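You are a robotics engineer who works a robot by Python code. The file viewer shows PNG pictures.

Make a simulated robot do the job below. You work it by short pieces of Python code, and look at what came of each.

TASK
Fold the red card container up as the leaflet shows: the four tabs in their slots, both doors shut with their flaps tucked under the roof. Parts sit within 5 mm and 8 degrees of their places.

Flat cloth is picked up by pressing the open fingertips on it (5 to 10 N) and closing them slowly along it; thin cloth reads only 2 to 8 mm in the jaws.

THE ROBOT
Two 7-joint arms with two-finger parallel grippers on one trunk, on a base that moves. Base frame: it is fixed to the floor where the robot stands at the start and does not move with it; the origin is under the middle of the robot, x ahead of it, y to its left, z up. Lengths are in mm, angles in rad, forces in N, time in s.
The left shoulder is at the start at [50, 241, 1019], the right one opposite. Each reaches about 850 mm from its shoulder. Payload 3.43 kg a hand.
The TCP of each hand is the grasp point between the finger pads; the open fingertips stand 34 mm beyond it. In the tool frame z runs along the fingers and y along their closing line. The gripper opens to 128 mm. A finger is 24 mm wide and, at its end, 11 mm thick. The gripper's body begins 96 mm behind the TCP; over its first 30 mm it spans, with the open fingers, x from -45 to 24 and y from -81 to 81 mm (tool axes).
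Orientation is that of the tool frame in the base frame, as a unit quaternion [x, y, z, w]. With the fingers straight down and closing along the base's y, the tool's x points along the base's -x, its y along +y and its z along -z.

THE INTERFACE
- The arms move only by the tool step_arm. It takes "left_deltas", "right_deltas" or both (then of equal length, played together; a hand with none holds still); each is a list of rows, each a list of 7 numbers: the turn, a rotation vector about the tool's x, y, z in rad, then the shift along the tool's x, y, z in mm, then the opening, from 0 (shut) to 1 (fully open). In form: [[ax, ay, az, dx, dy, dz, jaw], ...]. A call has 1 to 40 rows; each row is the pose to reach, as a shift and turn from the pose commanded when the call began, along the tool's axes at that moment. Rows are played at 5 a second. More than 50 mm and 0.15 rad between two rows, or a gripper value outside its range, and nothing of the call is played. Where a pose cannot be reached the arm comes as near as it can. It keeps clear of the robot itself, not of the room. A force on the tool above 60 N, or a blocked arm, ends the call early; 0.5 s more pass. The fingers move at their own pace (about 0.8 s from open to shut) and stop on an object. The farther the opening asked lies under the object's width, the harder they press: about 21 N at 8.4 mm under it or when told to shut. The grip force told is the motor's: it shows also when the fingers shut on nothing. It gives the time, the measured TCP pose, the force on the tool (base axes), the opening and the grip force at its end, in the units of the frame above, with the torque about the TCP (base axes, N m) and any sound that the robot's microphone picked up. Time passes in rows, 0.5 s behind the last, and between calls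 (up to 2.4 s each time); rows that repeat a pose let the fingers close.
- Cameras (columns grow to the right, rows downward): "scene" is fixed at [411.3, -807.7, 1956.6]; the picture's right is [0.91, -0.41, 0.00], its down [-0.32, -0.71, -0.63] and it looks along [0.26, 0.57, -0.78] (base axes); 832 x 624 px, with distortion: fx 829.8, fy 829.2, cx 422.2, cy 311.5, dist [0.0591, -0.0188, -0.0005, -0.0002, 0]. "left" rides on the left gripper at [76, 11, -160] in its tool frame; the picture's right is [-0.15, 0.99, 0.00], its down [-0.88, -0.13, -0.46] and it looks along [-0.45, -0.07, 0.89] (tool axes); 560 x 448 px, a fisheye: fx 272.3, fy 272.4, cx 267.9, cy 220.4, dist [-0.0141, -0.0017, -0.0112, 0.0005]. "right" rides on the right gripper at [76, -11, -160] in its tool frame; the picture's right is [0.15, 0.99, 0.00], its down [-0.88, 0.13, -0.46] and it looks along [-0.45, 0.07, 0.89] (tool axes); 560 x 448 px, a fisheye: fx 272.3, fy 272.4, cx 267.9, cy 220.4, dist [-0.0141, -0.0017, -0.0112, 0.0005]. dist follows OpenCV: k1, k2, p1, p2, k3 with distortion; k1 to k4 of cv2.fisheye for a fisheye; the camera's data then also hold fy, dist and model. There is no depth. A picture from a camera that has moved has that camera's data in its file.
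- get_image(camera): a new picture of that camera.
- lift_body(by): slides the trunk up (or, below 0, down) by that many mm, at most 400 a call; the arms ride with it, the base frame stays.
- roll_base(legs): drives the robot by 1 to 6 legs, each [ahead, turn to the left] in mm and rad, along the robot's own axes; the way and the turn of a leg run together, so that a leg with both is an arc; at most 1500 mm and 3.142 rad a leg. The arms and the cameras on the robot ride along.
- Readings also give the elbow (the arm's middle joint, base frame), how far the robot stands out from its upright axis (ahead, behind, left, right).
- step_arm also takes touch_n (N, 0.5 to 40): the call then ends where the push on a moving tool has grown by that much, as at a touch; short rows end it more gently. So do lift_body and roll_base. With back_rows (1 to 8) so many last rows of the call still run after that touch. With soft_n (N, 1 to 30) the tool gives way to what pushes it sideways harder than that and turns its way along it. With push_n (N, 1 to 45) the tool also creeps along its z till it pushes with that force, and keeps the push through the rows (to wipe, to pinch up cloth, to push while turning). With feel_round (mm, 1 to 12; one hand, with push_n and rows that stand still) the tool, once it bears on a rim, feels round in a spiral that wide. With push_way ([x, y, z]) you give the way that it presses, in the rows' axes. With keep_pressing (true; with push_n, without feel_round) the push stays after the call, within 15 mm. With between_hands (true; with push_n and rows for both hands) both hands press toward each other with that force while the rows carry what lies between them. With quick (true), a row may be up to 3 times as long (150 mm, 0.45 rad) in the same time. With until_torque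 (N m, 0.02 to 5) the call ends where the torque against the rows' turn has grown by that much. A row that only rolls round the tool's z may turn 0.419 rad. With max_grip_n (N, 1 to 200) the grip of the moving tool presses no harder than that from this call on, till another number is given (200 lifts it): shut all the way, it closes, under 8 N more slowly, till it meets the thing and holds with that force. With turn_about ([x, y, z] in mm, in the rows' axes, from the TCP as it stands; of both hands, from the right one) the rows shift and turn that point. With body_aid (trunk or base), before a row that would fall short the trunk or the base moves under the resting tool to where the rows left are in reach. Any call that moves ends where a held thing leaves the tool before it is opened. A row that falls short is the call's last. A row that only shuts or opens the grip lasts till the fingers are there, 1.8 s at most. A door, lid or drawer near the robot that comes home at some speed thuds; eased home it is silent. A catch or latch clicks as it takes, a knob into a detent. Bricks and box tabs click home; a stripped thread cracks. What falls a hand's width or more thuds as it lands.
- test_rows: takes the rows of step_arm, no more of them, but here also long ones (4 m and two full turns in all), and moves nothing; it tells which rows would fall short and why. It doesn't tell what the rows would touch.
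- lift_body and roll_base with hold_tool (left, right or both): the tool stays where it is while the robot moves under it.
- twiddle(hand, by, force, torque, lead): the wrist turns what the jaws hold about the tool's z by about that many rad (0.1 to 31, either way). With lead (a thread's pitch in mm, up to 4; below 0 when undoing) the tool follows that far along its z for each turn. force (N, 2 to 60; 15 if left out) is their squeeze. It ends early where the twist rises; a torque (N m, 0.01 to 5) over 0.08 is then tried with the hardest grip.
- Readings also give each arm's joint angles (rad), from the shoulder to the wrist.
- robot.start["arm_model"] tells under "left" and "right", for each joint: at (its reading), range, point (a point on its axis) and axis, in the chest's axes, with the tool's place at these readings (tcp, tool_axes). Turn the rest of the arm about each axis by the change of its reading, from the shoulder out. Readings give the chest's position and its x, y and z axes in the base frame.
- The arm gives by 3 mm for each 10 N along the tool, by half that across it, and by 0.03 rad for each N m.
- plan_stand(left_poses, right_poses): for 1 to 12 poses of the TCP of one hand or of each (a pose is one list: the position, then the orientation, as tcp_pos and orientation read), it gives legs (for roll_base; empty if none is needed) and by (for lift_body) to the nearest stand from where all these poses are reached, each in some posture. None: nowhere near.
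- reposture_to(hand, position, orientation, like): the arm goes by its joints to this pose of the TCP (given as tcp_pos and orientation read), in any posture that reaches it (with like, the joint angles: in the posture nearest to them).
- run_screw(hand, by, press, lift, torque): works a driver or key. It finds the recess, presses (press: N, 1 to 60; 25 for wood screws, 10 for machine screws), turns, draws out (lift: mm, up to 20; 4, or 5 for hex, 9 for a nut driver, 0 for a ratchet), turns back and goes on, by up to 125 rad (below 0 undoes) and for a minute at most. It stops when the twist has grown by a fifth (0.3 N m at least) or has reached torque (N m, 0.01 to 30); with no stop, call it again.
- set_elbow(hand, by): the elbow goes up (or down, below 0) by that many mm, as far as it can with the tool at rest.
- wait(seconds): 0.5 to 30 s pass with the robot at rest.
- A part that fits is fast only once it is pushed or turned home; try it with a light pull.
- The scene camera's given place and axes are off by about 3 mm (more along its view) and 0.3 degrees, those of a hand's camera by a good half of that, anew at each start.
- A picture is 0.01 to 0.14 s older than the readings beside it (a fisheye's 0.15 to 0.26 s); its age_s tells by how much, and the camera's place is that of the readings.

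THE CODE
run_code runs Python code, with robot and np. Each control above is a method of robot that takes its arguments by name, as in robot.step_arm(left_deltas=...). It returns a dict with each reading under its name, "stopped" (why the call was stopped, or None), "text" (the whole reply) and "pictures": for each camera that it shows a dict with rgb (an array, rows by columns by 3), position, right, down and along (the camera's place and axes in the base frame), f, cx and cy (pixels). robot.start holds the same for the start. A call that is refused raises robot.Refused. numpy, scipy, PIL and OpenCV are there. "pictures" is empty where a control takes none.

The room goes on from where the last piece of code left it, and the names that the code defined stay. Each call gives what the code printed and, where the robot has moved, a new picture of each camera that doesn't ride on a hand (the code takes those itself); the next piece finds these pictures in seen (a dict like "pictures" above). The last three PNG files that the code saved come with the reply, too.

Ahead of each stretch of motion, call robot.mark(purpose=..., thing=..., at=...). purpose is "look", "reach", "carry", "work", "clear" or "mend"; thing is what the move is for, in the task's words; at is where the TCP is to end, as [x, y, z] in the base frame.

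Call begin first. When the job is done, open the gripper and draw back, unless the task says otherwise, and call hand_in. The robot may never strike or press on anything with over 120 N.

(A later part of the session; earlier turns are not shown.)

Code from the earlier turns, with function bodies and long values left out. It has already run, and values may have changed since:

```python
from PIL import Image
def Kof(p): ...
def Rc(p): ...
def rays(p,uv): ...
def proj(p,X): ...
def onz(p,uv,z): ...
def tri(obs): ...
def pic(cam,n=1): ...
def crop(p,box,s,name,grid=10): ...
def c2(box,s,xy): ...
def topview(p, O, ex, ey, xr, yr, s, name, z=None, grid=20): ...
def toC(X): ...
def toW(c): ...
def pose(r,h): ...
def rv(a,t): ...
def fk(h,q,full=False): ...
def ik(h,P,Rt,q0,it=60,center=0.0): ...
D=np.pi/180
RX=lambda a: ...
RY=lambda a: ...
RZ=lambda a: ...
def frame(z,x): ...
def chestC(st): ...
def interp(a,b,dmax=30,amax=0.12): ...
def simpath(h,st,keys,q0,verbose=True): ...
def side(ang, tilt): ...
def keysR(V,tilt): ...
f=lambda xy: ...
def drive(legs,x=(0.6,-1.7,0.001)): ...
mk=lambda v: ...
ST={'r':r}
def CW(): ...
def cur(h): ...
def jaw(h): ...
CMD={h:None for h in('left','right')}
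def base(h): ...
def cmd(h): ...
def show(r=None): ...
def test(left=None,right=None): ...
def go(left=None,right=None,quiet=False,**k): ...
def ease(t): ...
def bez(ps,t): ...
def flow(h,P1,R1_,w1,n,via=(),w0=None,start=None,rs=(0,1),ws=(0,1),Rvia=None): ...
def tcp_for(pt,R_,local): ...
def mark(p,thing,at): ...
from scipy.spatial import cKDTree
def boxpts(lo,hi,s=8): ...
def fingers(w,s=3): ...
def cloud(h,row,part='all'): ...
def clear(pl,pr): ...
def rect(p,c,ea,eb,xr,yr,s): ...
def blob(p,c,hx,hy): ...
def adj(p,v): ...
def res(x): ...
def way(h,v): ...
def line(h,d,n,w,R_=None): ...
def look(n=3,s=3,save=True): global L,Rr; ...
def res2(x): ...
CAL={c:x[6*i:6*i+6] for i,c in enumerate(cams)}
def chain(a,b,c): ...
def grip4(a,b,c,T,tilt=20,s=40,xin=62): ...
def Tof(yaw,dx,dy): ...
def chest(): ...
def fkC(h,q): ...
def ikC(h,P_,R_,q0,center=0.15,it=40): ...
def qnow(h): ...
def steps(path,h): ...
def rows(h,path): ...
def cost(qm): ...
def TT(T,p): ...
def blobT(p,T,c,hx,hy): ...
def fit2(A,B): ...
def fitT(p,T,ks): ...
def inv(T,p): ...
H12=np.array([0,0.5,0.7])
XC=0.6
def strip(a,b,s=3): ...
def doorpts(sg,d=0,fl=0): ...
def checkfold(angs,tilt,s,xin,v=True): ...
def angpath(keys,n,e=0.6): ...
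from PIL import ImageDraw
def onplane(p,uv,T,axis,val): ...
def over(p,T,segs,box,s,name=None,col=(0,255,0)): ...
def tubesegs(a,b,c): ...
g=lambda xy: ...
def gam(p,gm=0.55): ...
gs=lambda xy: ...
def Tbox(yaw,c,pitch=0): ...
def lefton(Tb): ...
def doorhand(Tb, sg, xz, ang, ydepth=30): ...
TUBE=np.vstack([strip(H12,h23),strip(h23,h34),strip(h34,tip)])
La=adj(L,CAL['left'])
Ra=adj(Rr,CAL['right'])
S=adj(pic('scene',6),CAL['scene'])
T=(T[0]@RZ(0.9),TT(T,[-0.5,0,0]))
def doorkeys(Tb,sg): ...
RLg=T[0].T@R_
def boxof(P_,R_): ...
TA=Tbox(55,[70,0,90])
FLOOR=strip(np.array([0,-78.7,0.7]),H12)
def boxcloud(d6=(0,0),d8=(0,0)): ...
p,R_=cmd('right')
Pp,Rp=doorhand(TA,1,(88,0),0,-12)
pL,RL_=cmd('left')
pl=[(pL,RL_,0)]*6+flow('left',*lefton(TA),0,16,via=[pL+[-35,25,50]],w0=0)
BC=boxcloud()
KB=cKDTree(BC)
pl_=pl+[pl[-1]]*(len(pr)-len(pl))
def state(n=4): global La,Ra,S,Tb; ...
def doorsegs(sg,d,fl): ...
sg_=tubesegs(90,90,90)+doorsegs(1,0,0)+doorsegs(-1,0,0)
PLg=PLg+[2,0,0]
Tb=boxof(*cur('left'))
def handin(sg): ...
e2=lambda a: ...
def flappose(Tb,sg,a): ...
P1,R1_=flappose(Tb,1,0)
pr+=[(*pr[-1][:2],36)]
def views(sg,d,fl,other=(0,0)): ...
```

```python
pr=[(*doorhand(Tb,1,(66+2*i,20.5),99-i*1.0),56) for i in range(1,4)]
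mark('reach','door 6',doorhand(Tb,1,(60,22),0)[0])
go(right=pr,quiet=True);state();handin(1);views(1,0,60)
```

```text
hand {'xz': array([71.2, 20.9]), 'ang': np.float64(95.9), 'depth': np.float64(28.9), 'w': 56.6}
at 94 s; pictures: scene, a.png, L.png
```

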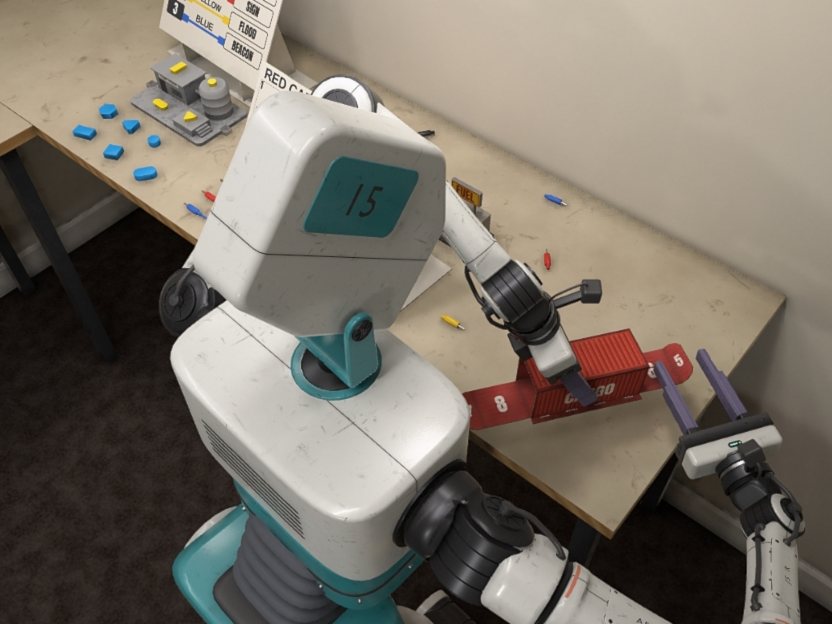

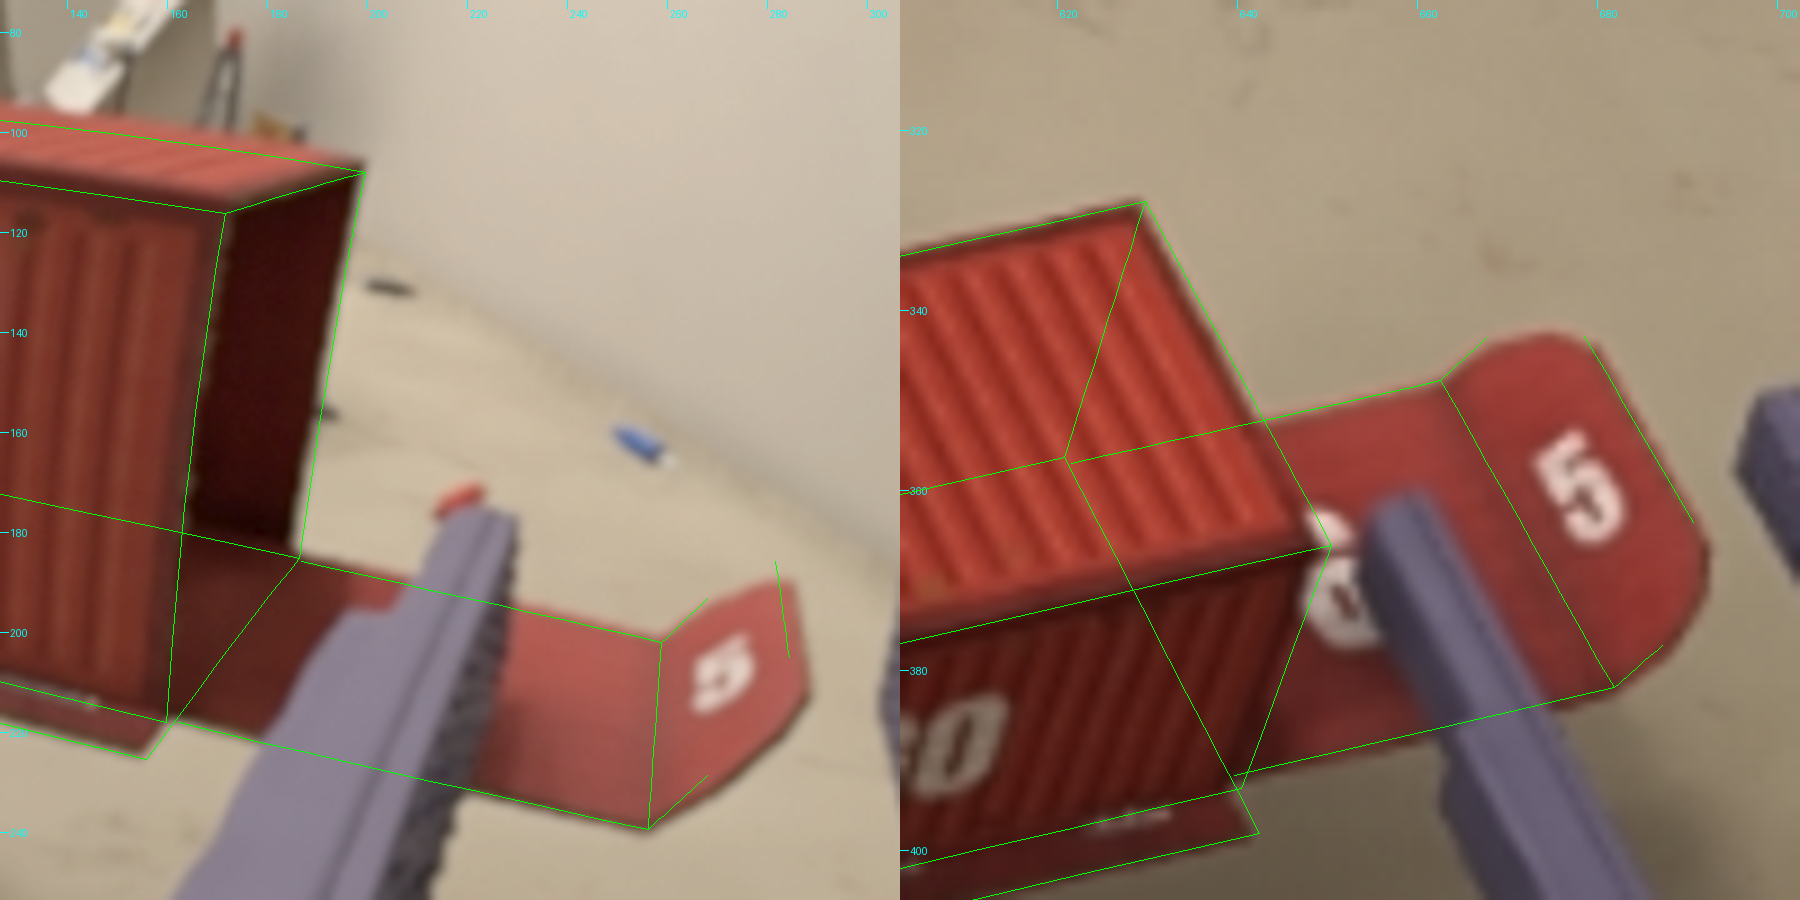

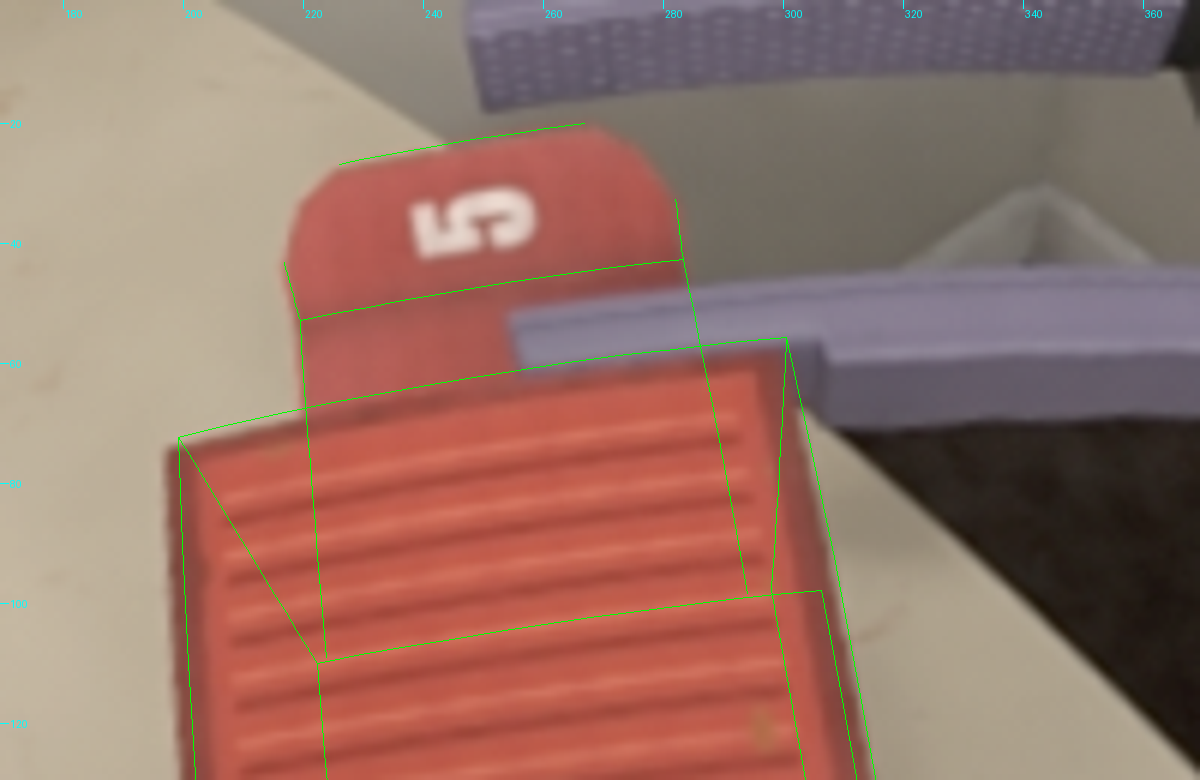

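```python
def fork(Elo,ang,w): return np.array(Elo)+w/2*e2(ang+90)+12*e2(ang),ang,w
def rot2(d,p): return p[0]*e2(d)+p[1]*e2(d+90)
def vblock(d,fl,s=16,w=26):
    E=np.array([68.5,0])+s*e2(fl)+1.25*e2(fl-90);rho=E[0]-np.sqrt(w*w-(E[1]+1.25)**2);psi=np.arctan2(E[1]+1.25,E[0]-rho)/D
    return fork(rot2(d,(rho,-1.25)),d+psi-90,w)
def doorplan(c0,a0,w0=56):
    o=[]
    for i in range(1,14):
        t=0.3*(1-np.cos(np.pi/2*i/13))+0.7*i/13 if False else (i/13)**1.08
        o.append((bez([c0,(75,17),(70,23)],t),a0*(1-t),56))
    for d,ang,w in[(1,-4,56),(7,-7,56),(14,-9,52),(22,-11,48),(30,-13,44),(37,-14,44),(43,-15,44),(47,-16,38),(49,-16,32),(50,-15,26)]:
        o.append(fork(rot2(d,(58,-1.25)),ang,w))
    for d,fl in[(50.5,54),(51.5,65),(53,77),(54.5,88),(56,98),(57.3,105),(58,108)]: o.append(vblock(d,fl))
    return o
plan=doorplan((71.2,20.9),96)
def draw(plan,states,name):
    im=Image.new('RGB',(1500,900),'white');dr=ImageDraw.Draw(im)
    for k,(i,d,fl) in enumerate(states):
        ox,oy=50+(k%4)*370,330+(k//4)*430;M=lambda p:(ox+p[0]*2.6,oy-p[1]*2.6)
        dr.line([M((-15,72)),M((0,72))],fill='red',width=6);K=68.5*e2(d);dr.line([M((-15,0)),M((0,0)),M(K),M(K+28.5*e2(d+fl))],fill='red',width=6)
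        c,a,w=plan[i]
        for g_ in(1,-1):dr.polygon([M(c+g_*(w/2+u)*e2(a+90)+v*e2(a)) for u,v in((0,-12),(0,12),(11,12),(11,-12))],outline='blue')
    im.save(name)
draw(plan,[(3,0,52),(7,0,52),(12,0,52),(16,22,52),(19,43,52),(22,50,52),(25,53,77),(29,58,108)],'plan.png')
def torows(plan,sg): return [(*doorhand(TbF,sg,c,a),w) for c,a,w in plan]
TbF=Tb;CMD['right']=None
pr=torows(plan,1);print(steps(pr,'right'));clear(None,pr);test(right=pr)
```

```text
(np.float64(6.663104990663173), np.float64(0.13875792891994432))
clear hh,leafL,leafR,bodyL,bodyR,zL,zR [100.5 242.9 410.8 217.4  87.8 110.5  64.9] [29  0 29  0  0  0  9]
TEST every row is in reach
at 94 s; pictures: scene, plan.png
```

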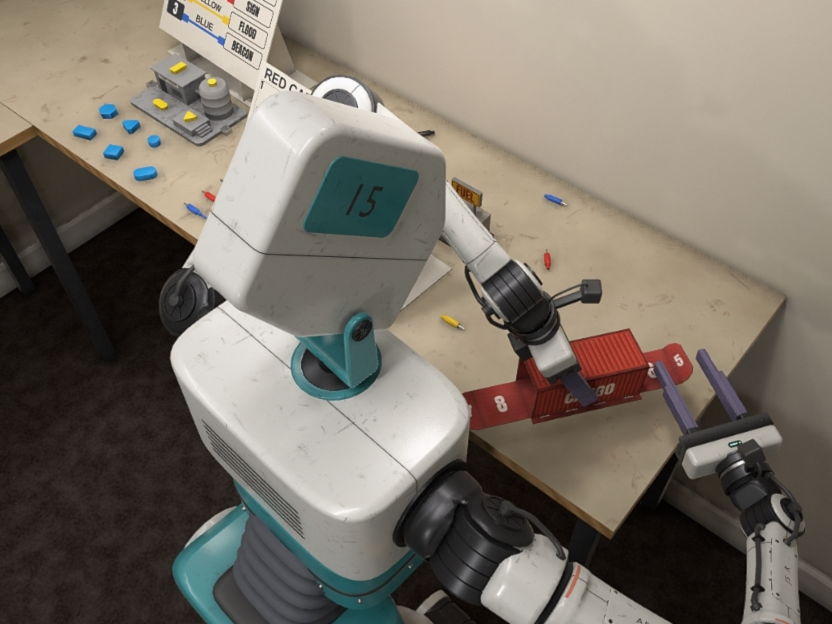

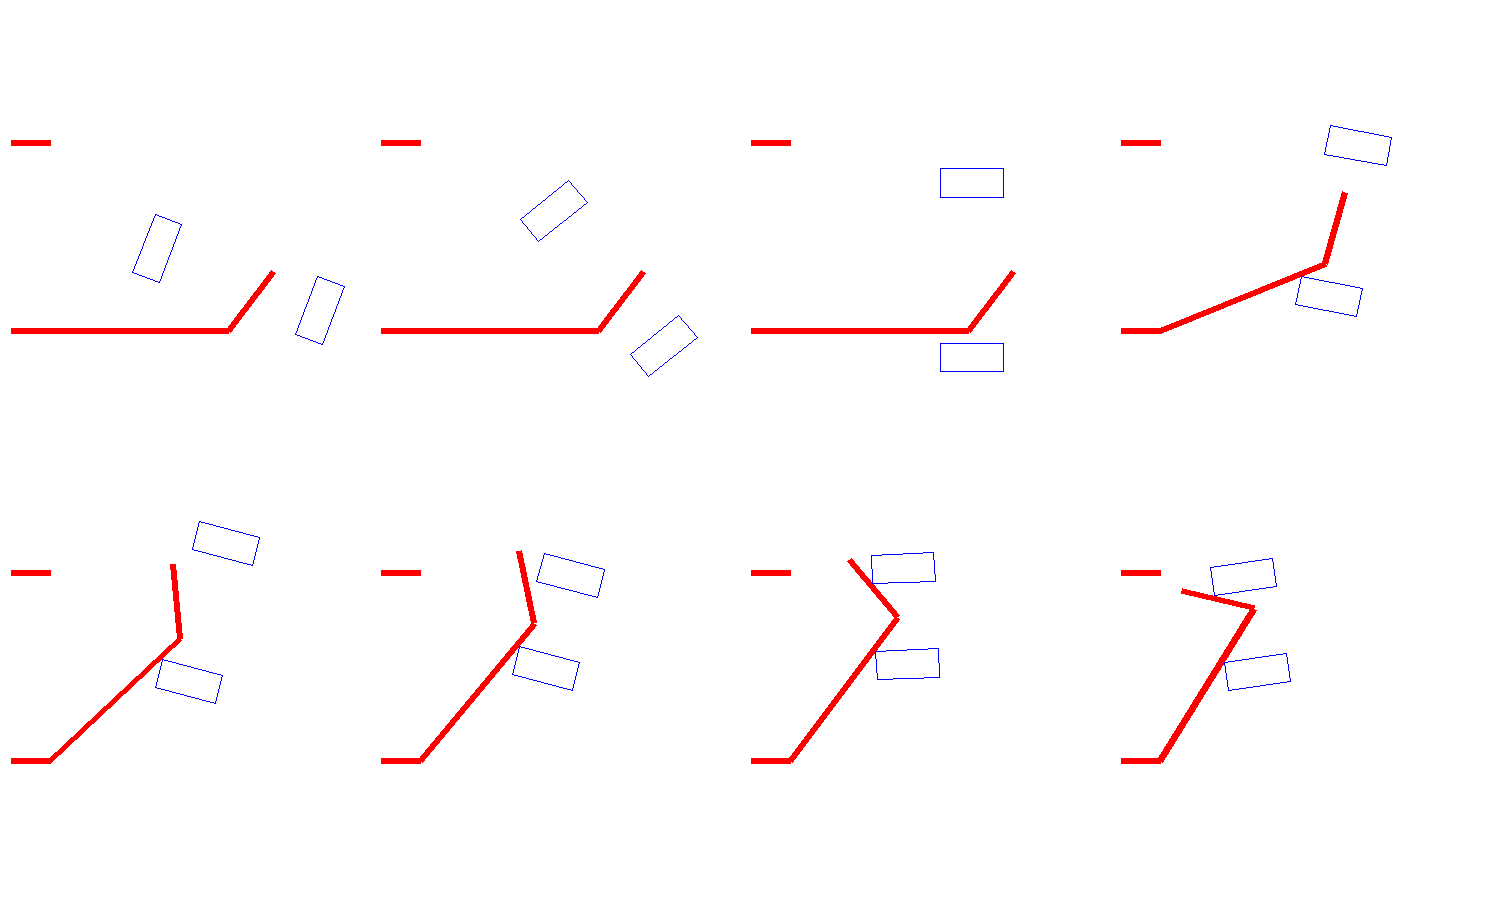

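```python
mark('work','step 6: raise door 6 with flap 5 bent',pr[-1][0])
go(right=pr,max_grip_n=200);state();Tb=TbF;handin(1);print(plan[-1]);views(1,58,108)
```

```text
t 100.4 stopped: None
 left  [ 61.3 -14.2 144.6] z [ 0.259  0.38  -0.888] x [0.513 0.725 0.459] F [-0.3 -1.3 -1.5] T [-0.14  0.1  -0.06] w 71.5 g 8.8
       q [ 2.26 -0.05 -1.92  1.83 -1.45  0.92  1.33] elb [-271.  -96.  480.]
 right [171.1  77.6 144.3] z [-0.818  0.575 -0.   ] x [0.569 0.809 0.143] F [1.1 0.9 1.6] T [-0.03  0.06 -0.03] w 25.9 g 0.5
       q [ 1.15  1.39 -1.56  1.85  0.36  0.64 -0.8 ] elb [ 461. -318.  257.]
  > right joints allow a turn about the tool's z of: [4.014, -2.269]
hand {'xz': array([34.8, 53.1]), 'ang': np.float64(8.2), 'depth': np.float64(29.3), 'w': 25.9}
(array([34.849, 52.069]), np.float64(8.405955773323456), 26)
at 100 s; pictures: scene, a.png, L.png
```

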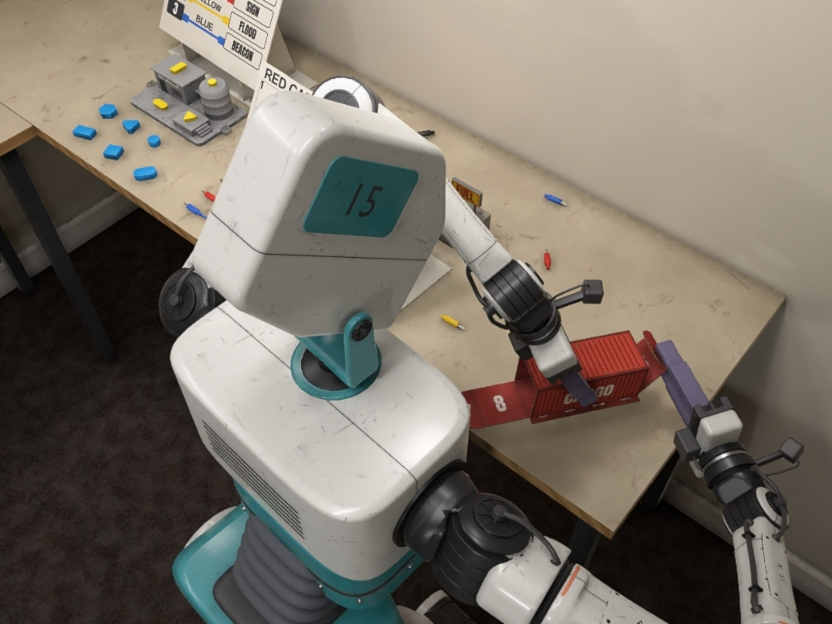

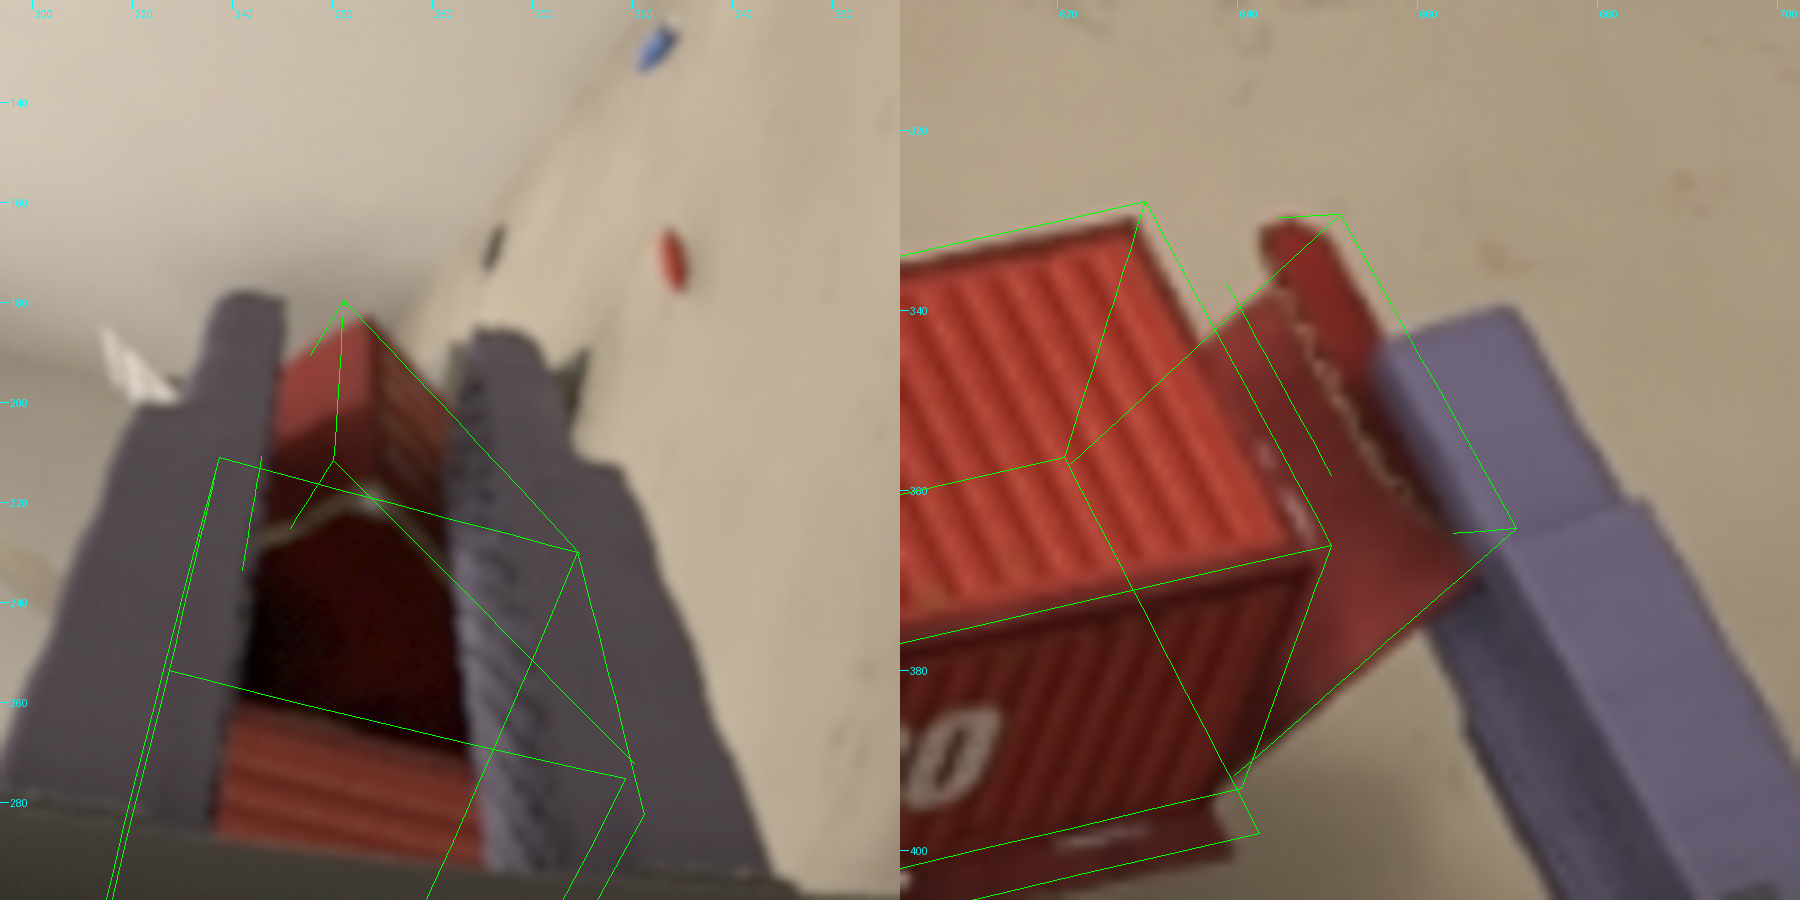

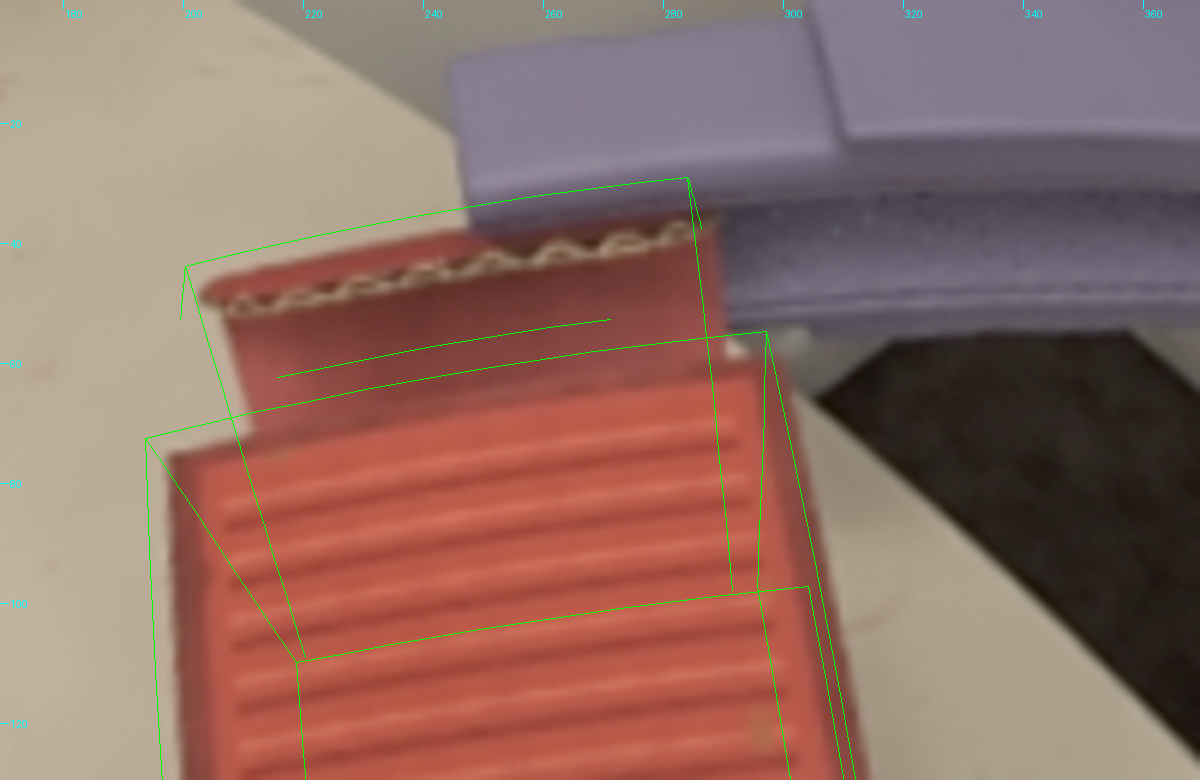

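```python
def profile(sg,name='p.png',d=None,fl=None):
    Tn=boxof(*cur('left'));ims=[]
    for p_,y in((gam(Ra,0.6),-34.1-sg*33.1),(gam(S,0.8),-34.1-sg*33.1)):
        im=topview(p_,toW(TT(Tn,[XC+sg*86,y,0.7])),sg*CW()@Tn[0][:,0],CW()@Tn[0][:,2],(-30,70),(-10,100),8,None,grid=10);ims.append(im)
    Image.fromarray(np.hstack(ims)).save(name)
def ray2(p_,uv,sg):
    d=(rays(p_,uv)@CW()@Tb[0])[0];c=inv(Tb,toC(p_['position']));return np.array([sg*(c[0]-XC)-86,c[2]-0.7]),np.array([sg*d[0],d[2]])/np.hypot(d[0],d[2])
def xat(r_,z): return round(r_[0][0]+r_[1][0]*(z-r_[0][1])/r_[1][1],1)
Tb=boxof(*cur('left'));handin(1);profile(1)
gl=lambda xy:c2((170,0),6,xy)
print('roof edge x',xat(ray2(La,gl((480,388)),1),73.3),'flap tip x for z',[(z,xat(ray2(La,gl((470,267)),1),z)) for z in (70,75,80)])
views(1,58,82)
```

```text
hand {'xz': array([36.1, 56.3]), 'ang': np.float64(8.8), 'depth': np.float64(29.6), 'w': 25.9}
roof edge x -1.3 flap tip x for z [(70, np.float64(19.9)), (75, np.float64(16.0)), (80, np.float64(12.0))]
at 100 s; pictures: p.png, a.png, L.png
```

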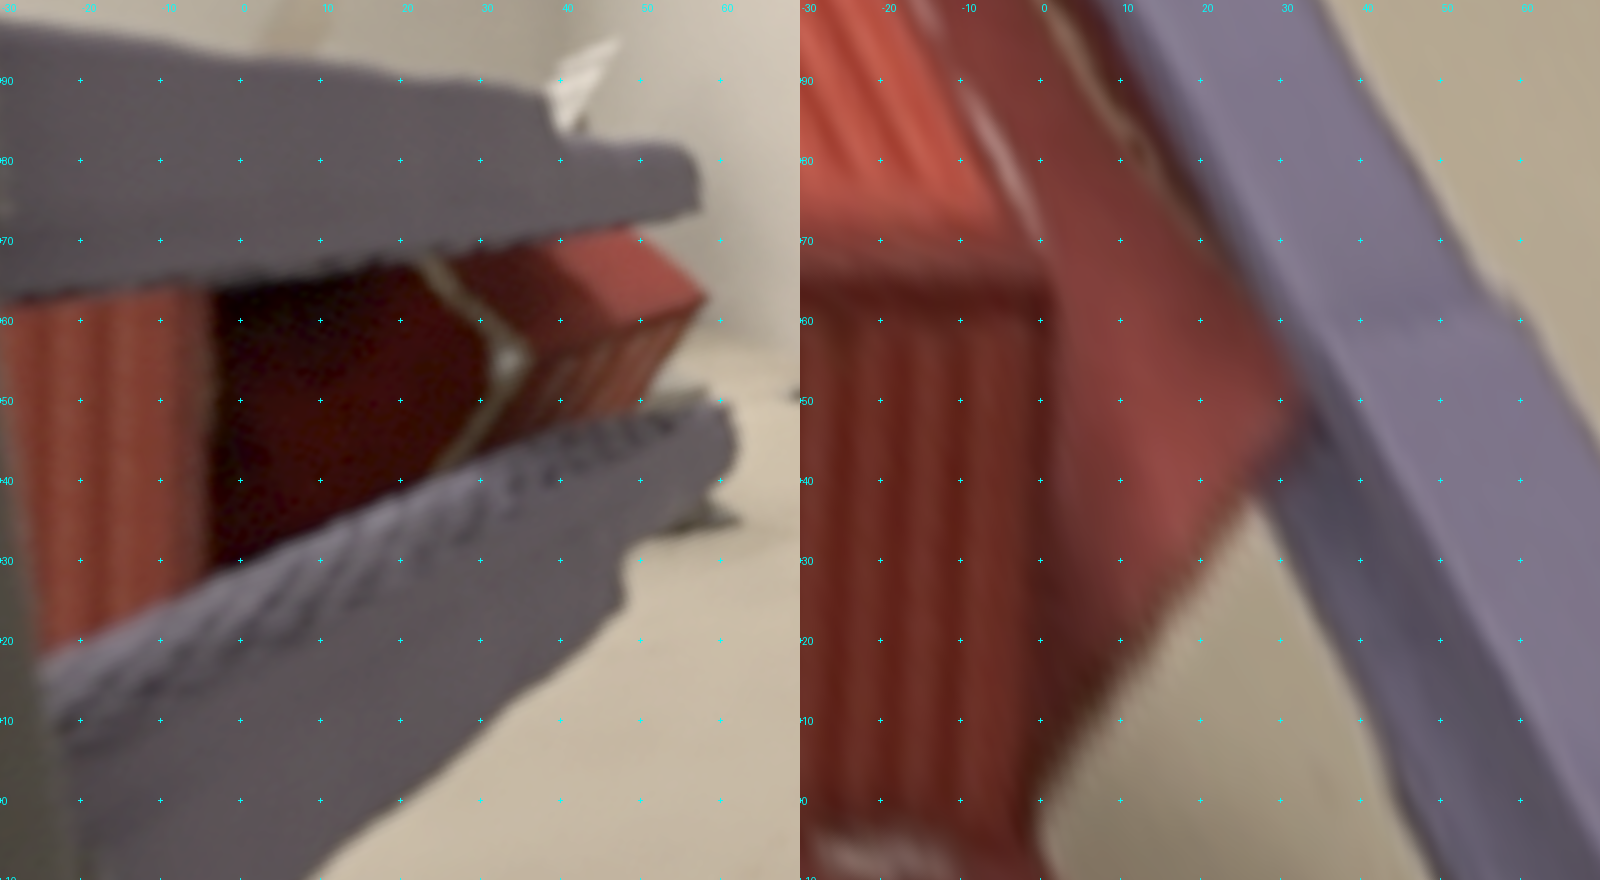

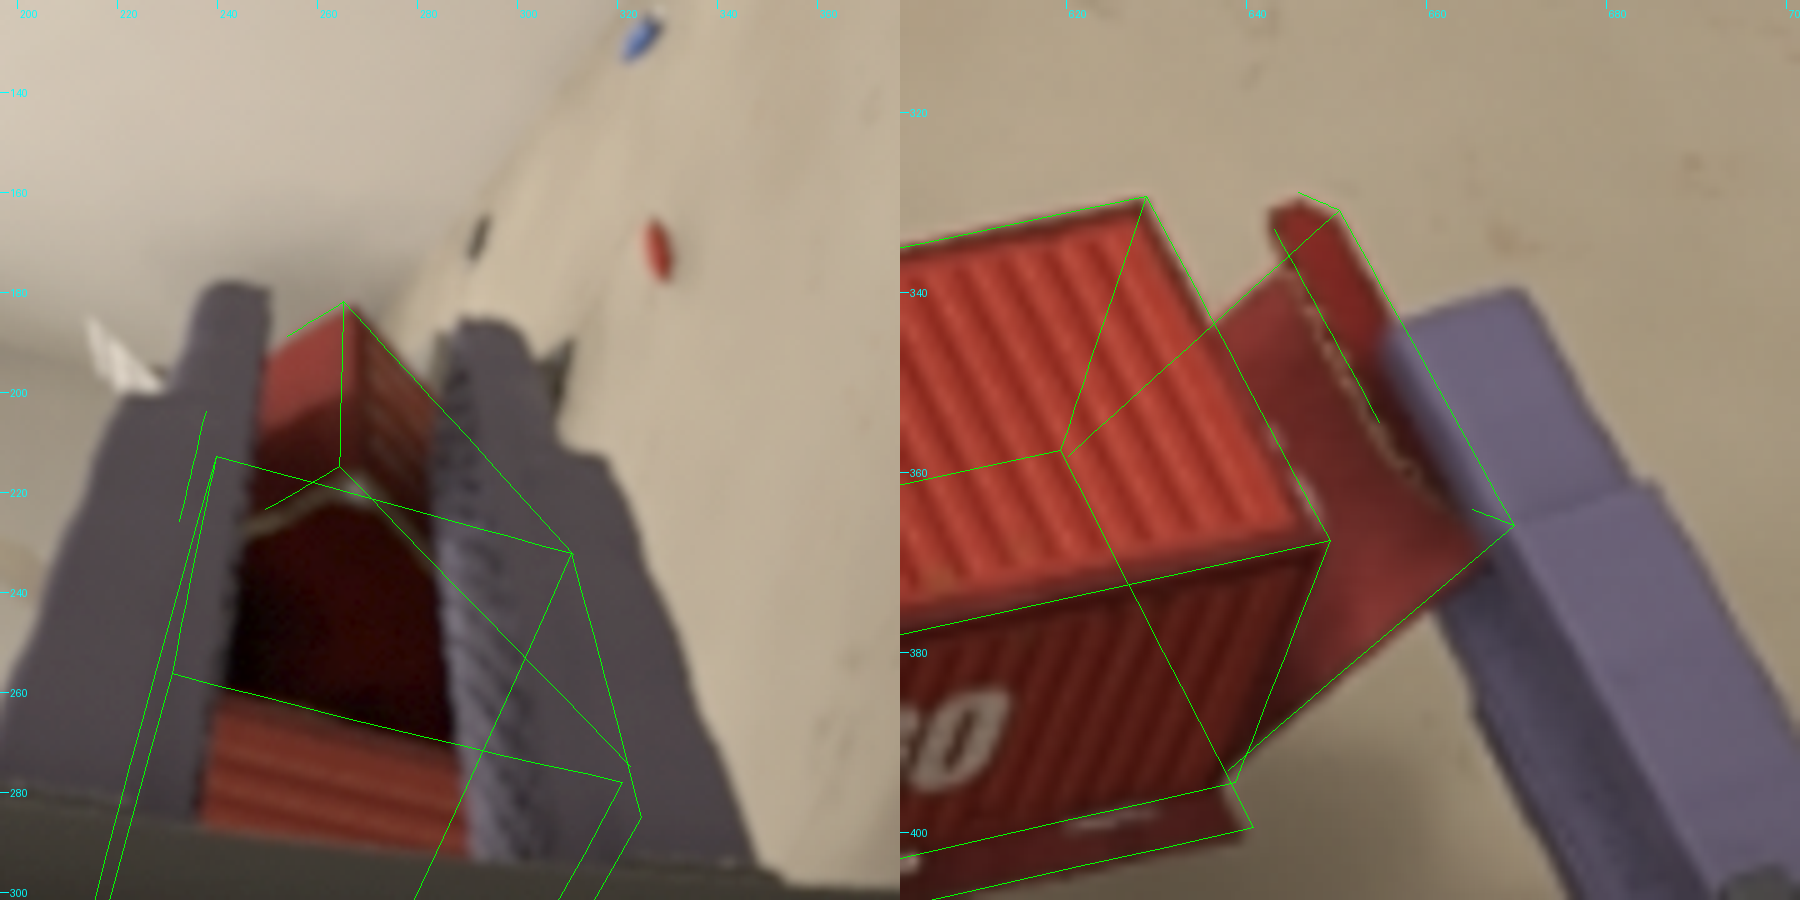

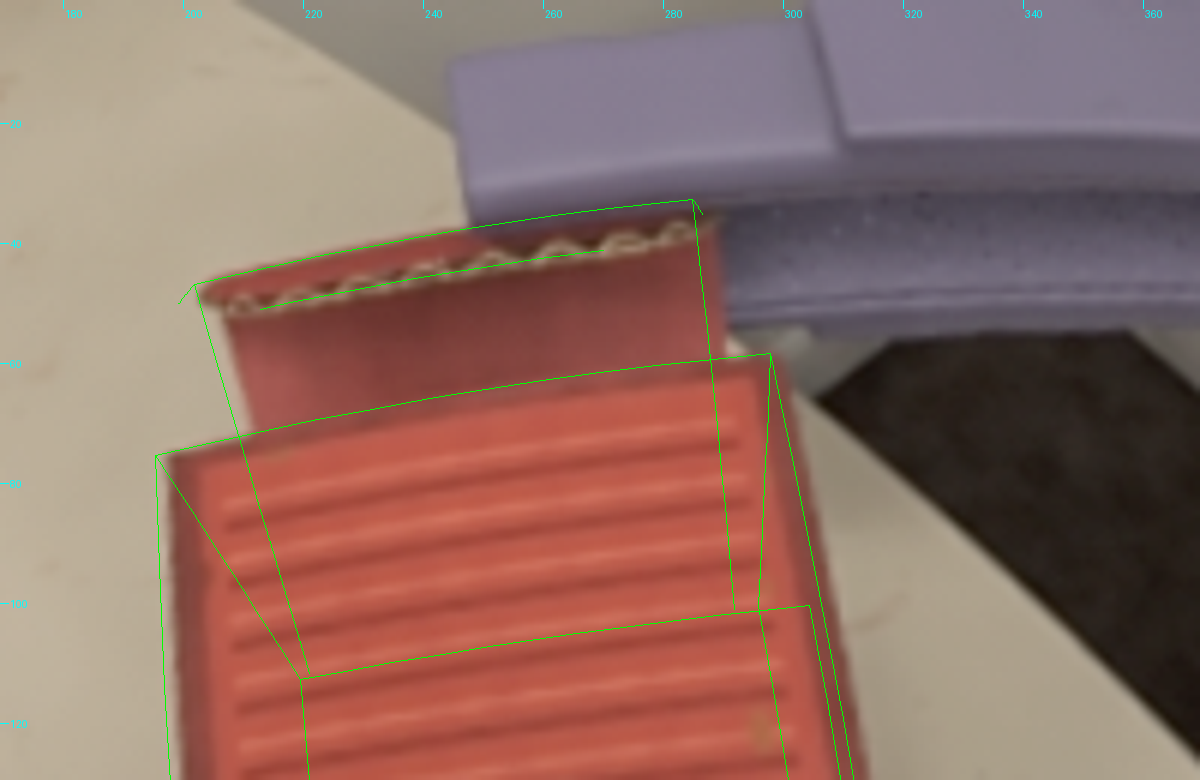

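```python
go(left=[(*cmd('left'),0)],max_grip_n=16,quiet=True);print(jaw('left'),ST['r']['left_grip_force'])
def relrows(sg,dxz,dang,n,w,e=0.5):
    p,R_=cmd('right');tip=p+34*R_[:,2];o=[]
    for i in range(1,n+1):
        t=e*ease(i/n)+(1-e)*i/n;Ri=TbF[0]@RY(-sg*dang*t)@TbF[0].T@R_
        o.append((tip+TbF[0]@np.array([sg*dxz[0],0,dxz[1]])*t-34*Ri[:,2],Ri,w))
    return o
pr=relrows(1,(-8,-8.8),2,5,26)
go(right=pr);state();handin(1);profile(1);views(1,60,106)
```

```text
71.3 16.7
t 102.6 stopped: None
 left  [ 60.9 -14.6 144.8] z [ 0.261  0.383 -0.886] x [0.506 0.728 0.463] F [-1.1 -1.6 -1.4] T [-0.18  0.1  -0.04] w 71.1 g 15.9
       q [ 2.26 -0.05 -1.92  1.83 -1.45  0.92  1.34] elb [-272.  -97.  482.]
 right [166.3  71.8 135.6] z [-0.819  0.574 -0.005] x [0.564 0.807 0.174] F [1.5 1.  2.3] T [0.01 0.05 0.01] w 26.2 g 1.5
       q [ 1.11  1.4  -1.56  1.87  0.38  0.63 -0.87] elb [ 464. -318.  258.]
  > right joints allow a turn about the tool's z of: [4.014, -2.269]
hand {'xz': array([29.1, 46.5]), 'ang': np.float64(10.4), 'depth': np.float64(29.1), 'w': 26.2}
at 103 s; pictures: scene, p.png, a.png, L.png
```

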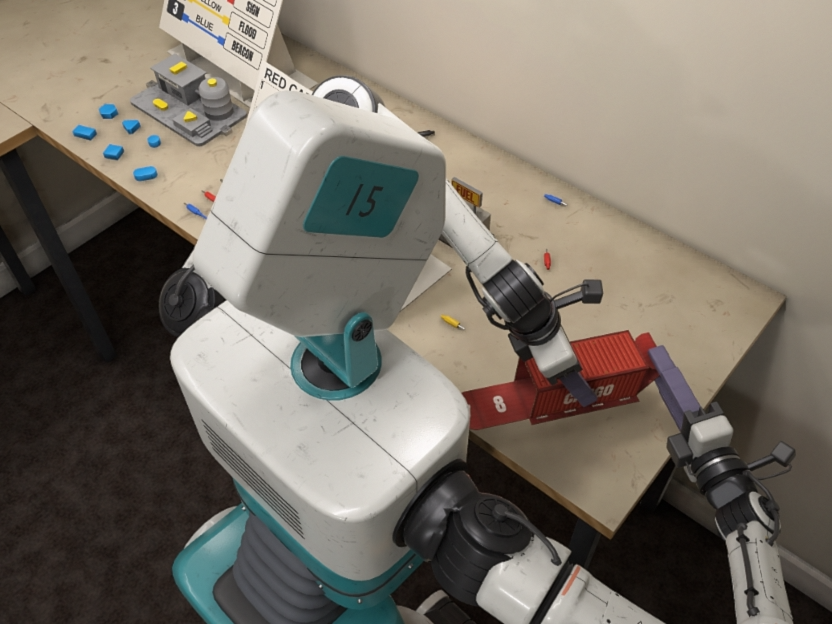

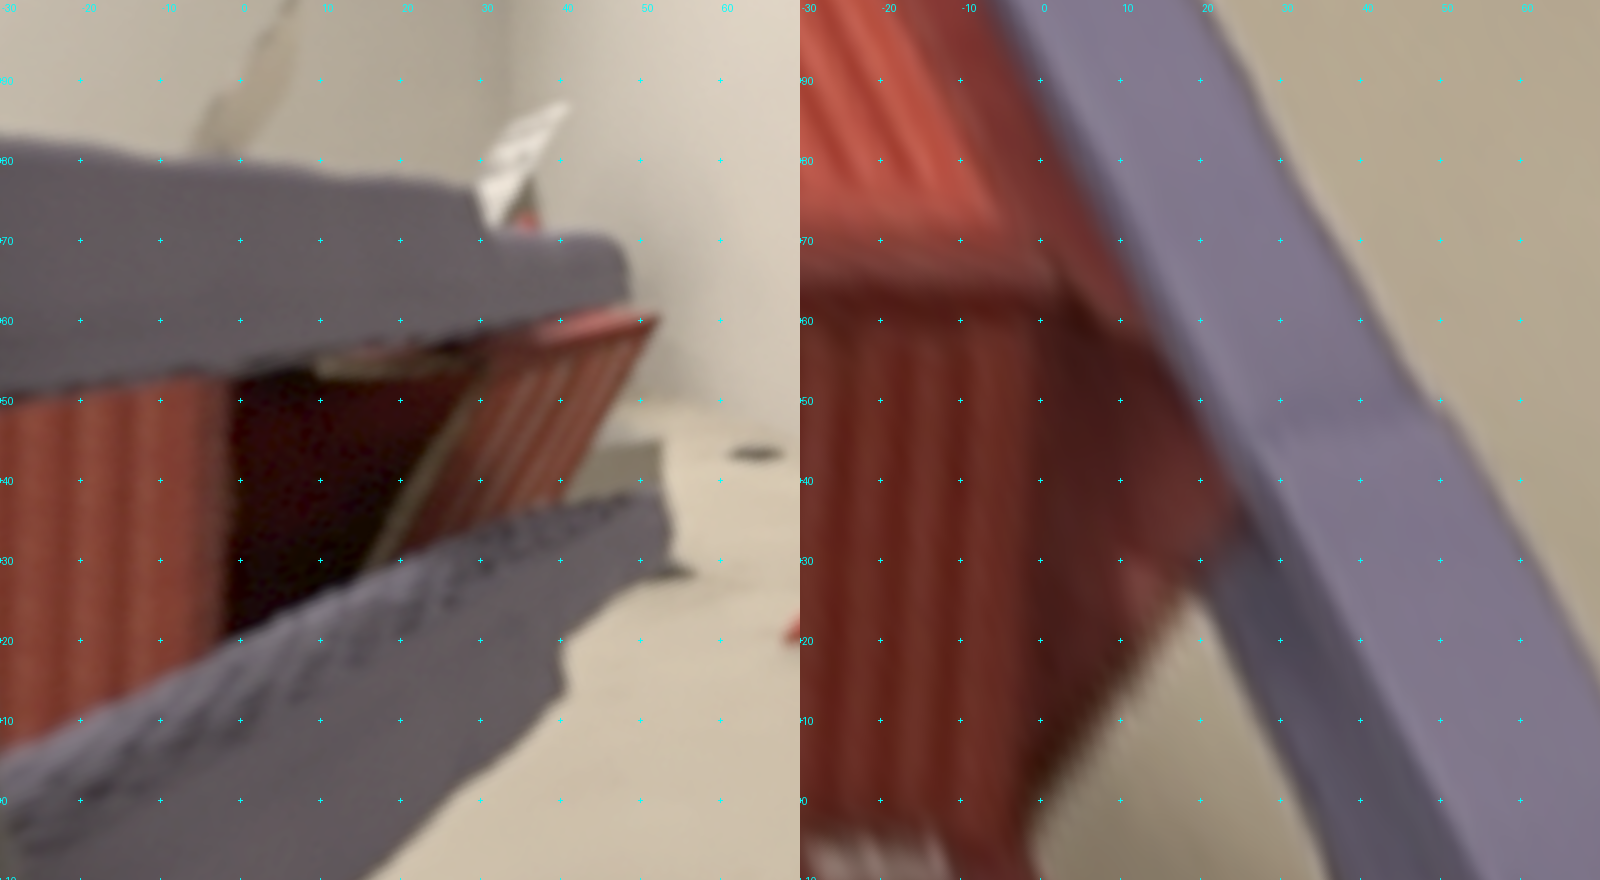

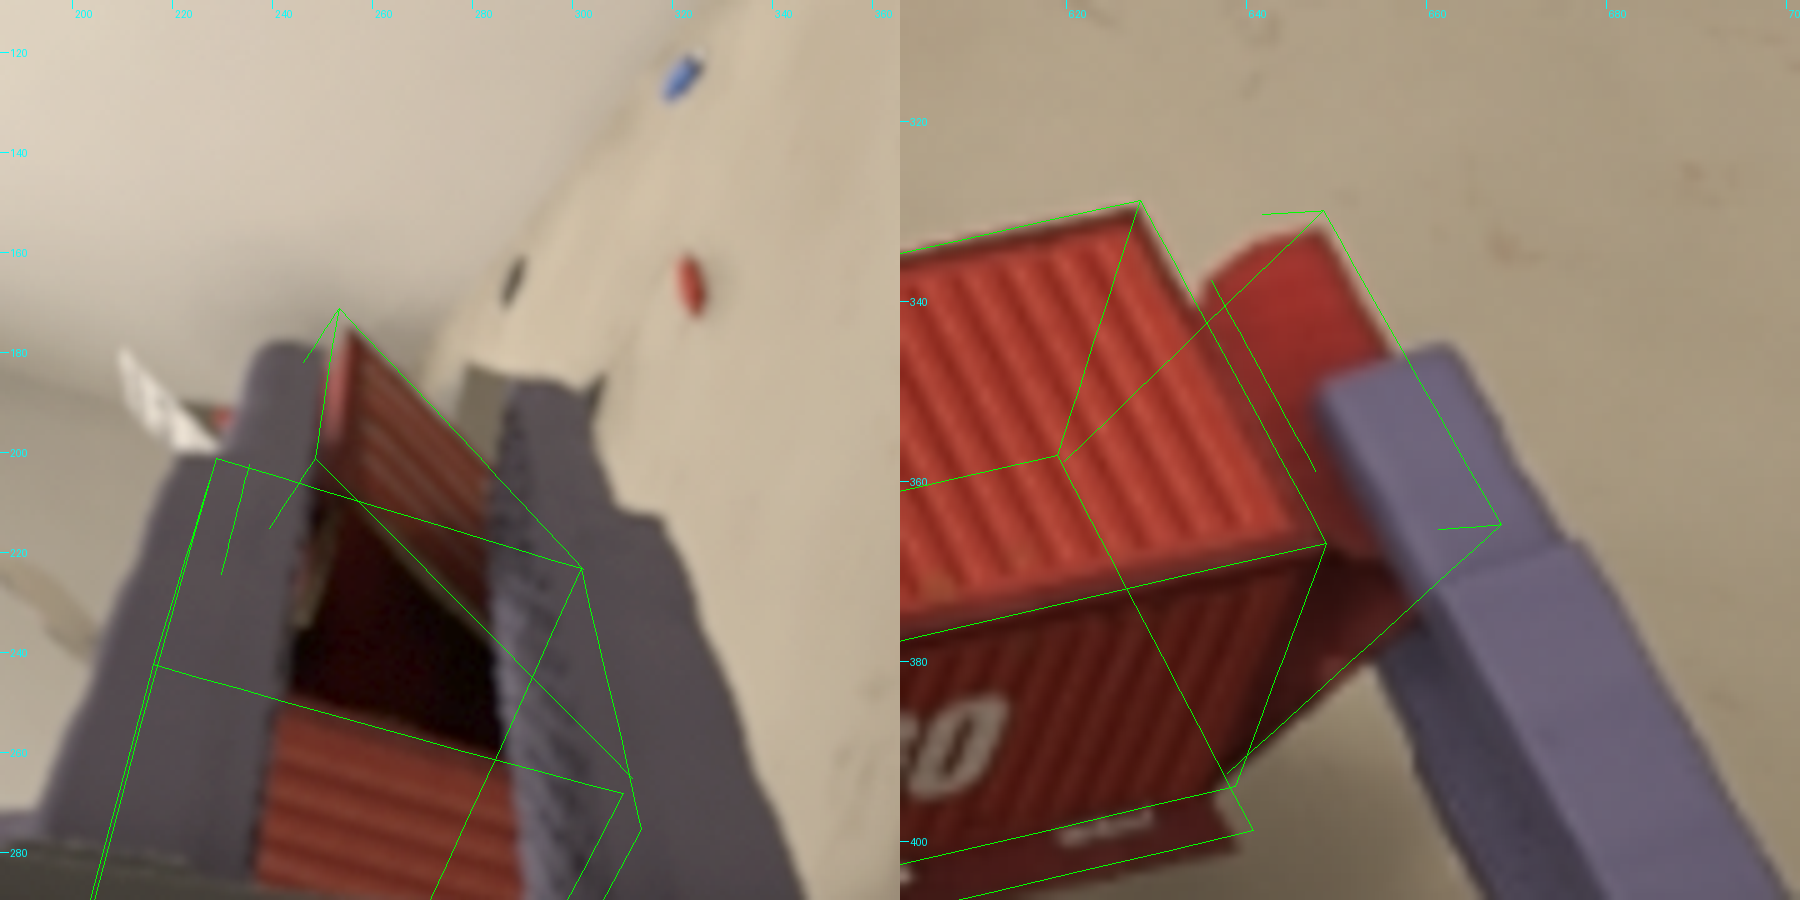

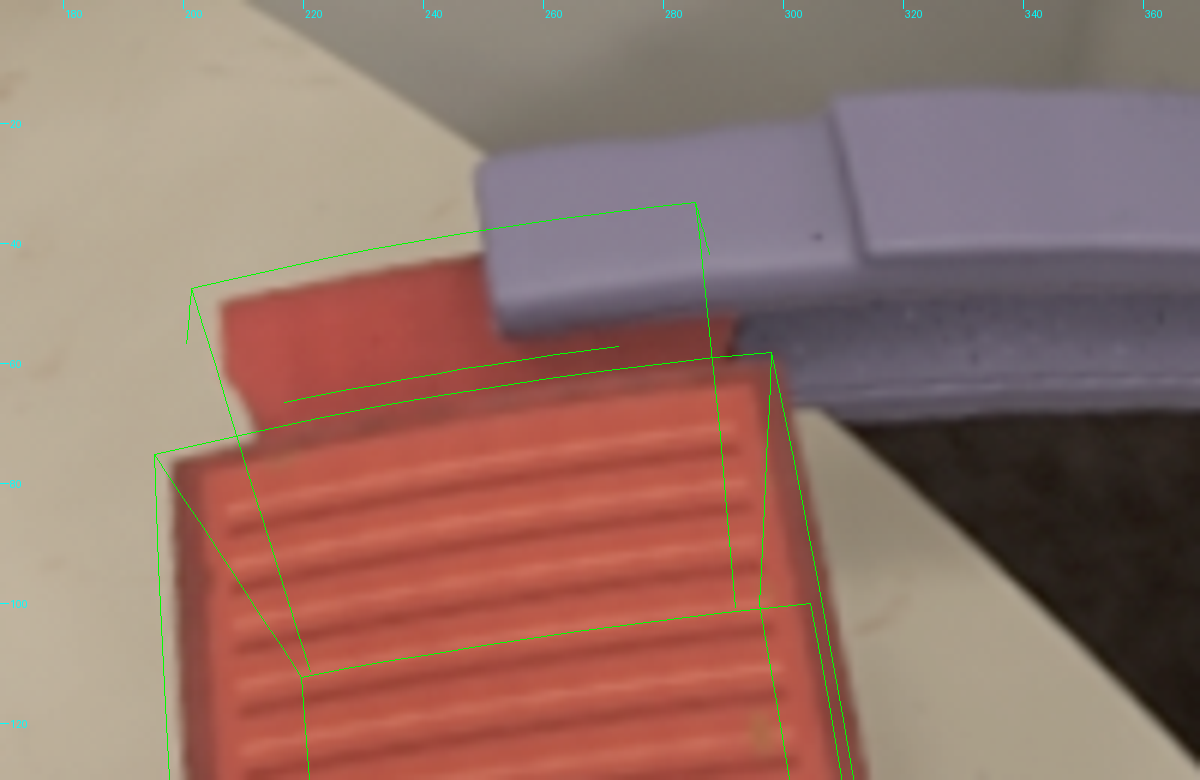

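```python
S=adj(pic('scene',10),CAL['scene'])
crop(gam(S,0.7),(520,375,650,435),14,'a.png',10)
def tabview(p_,Tn,name=None): return topview(gam(p_,0.7),toW(TT(Tn,[0,0,1.9])),CW()@Tn[0][:,0],CW()@Tn[0][:,1],(-100,100),(-95,-45),9,name,grid=10)
tabview(S,Tb,'b.png')
```

```text
at 103 s; pictures: a.png, b.png
```

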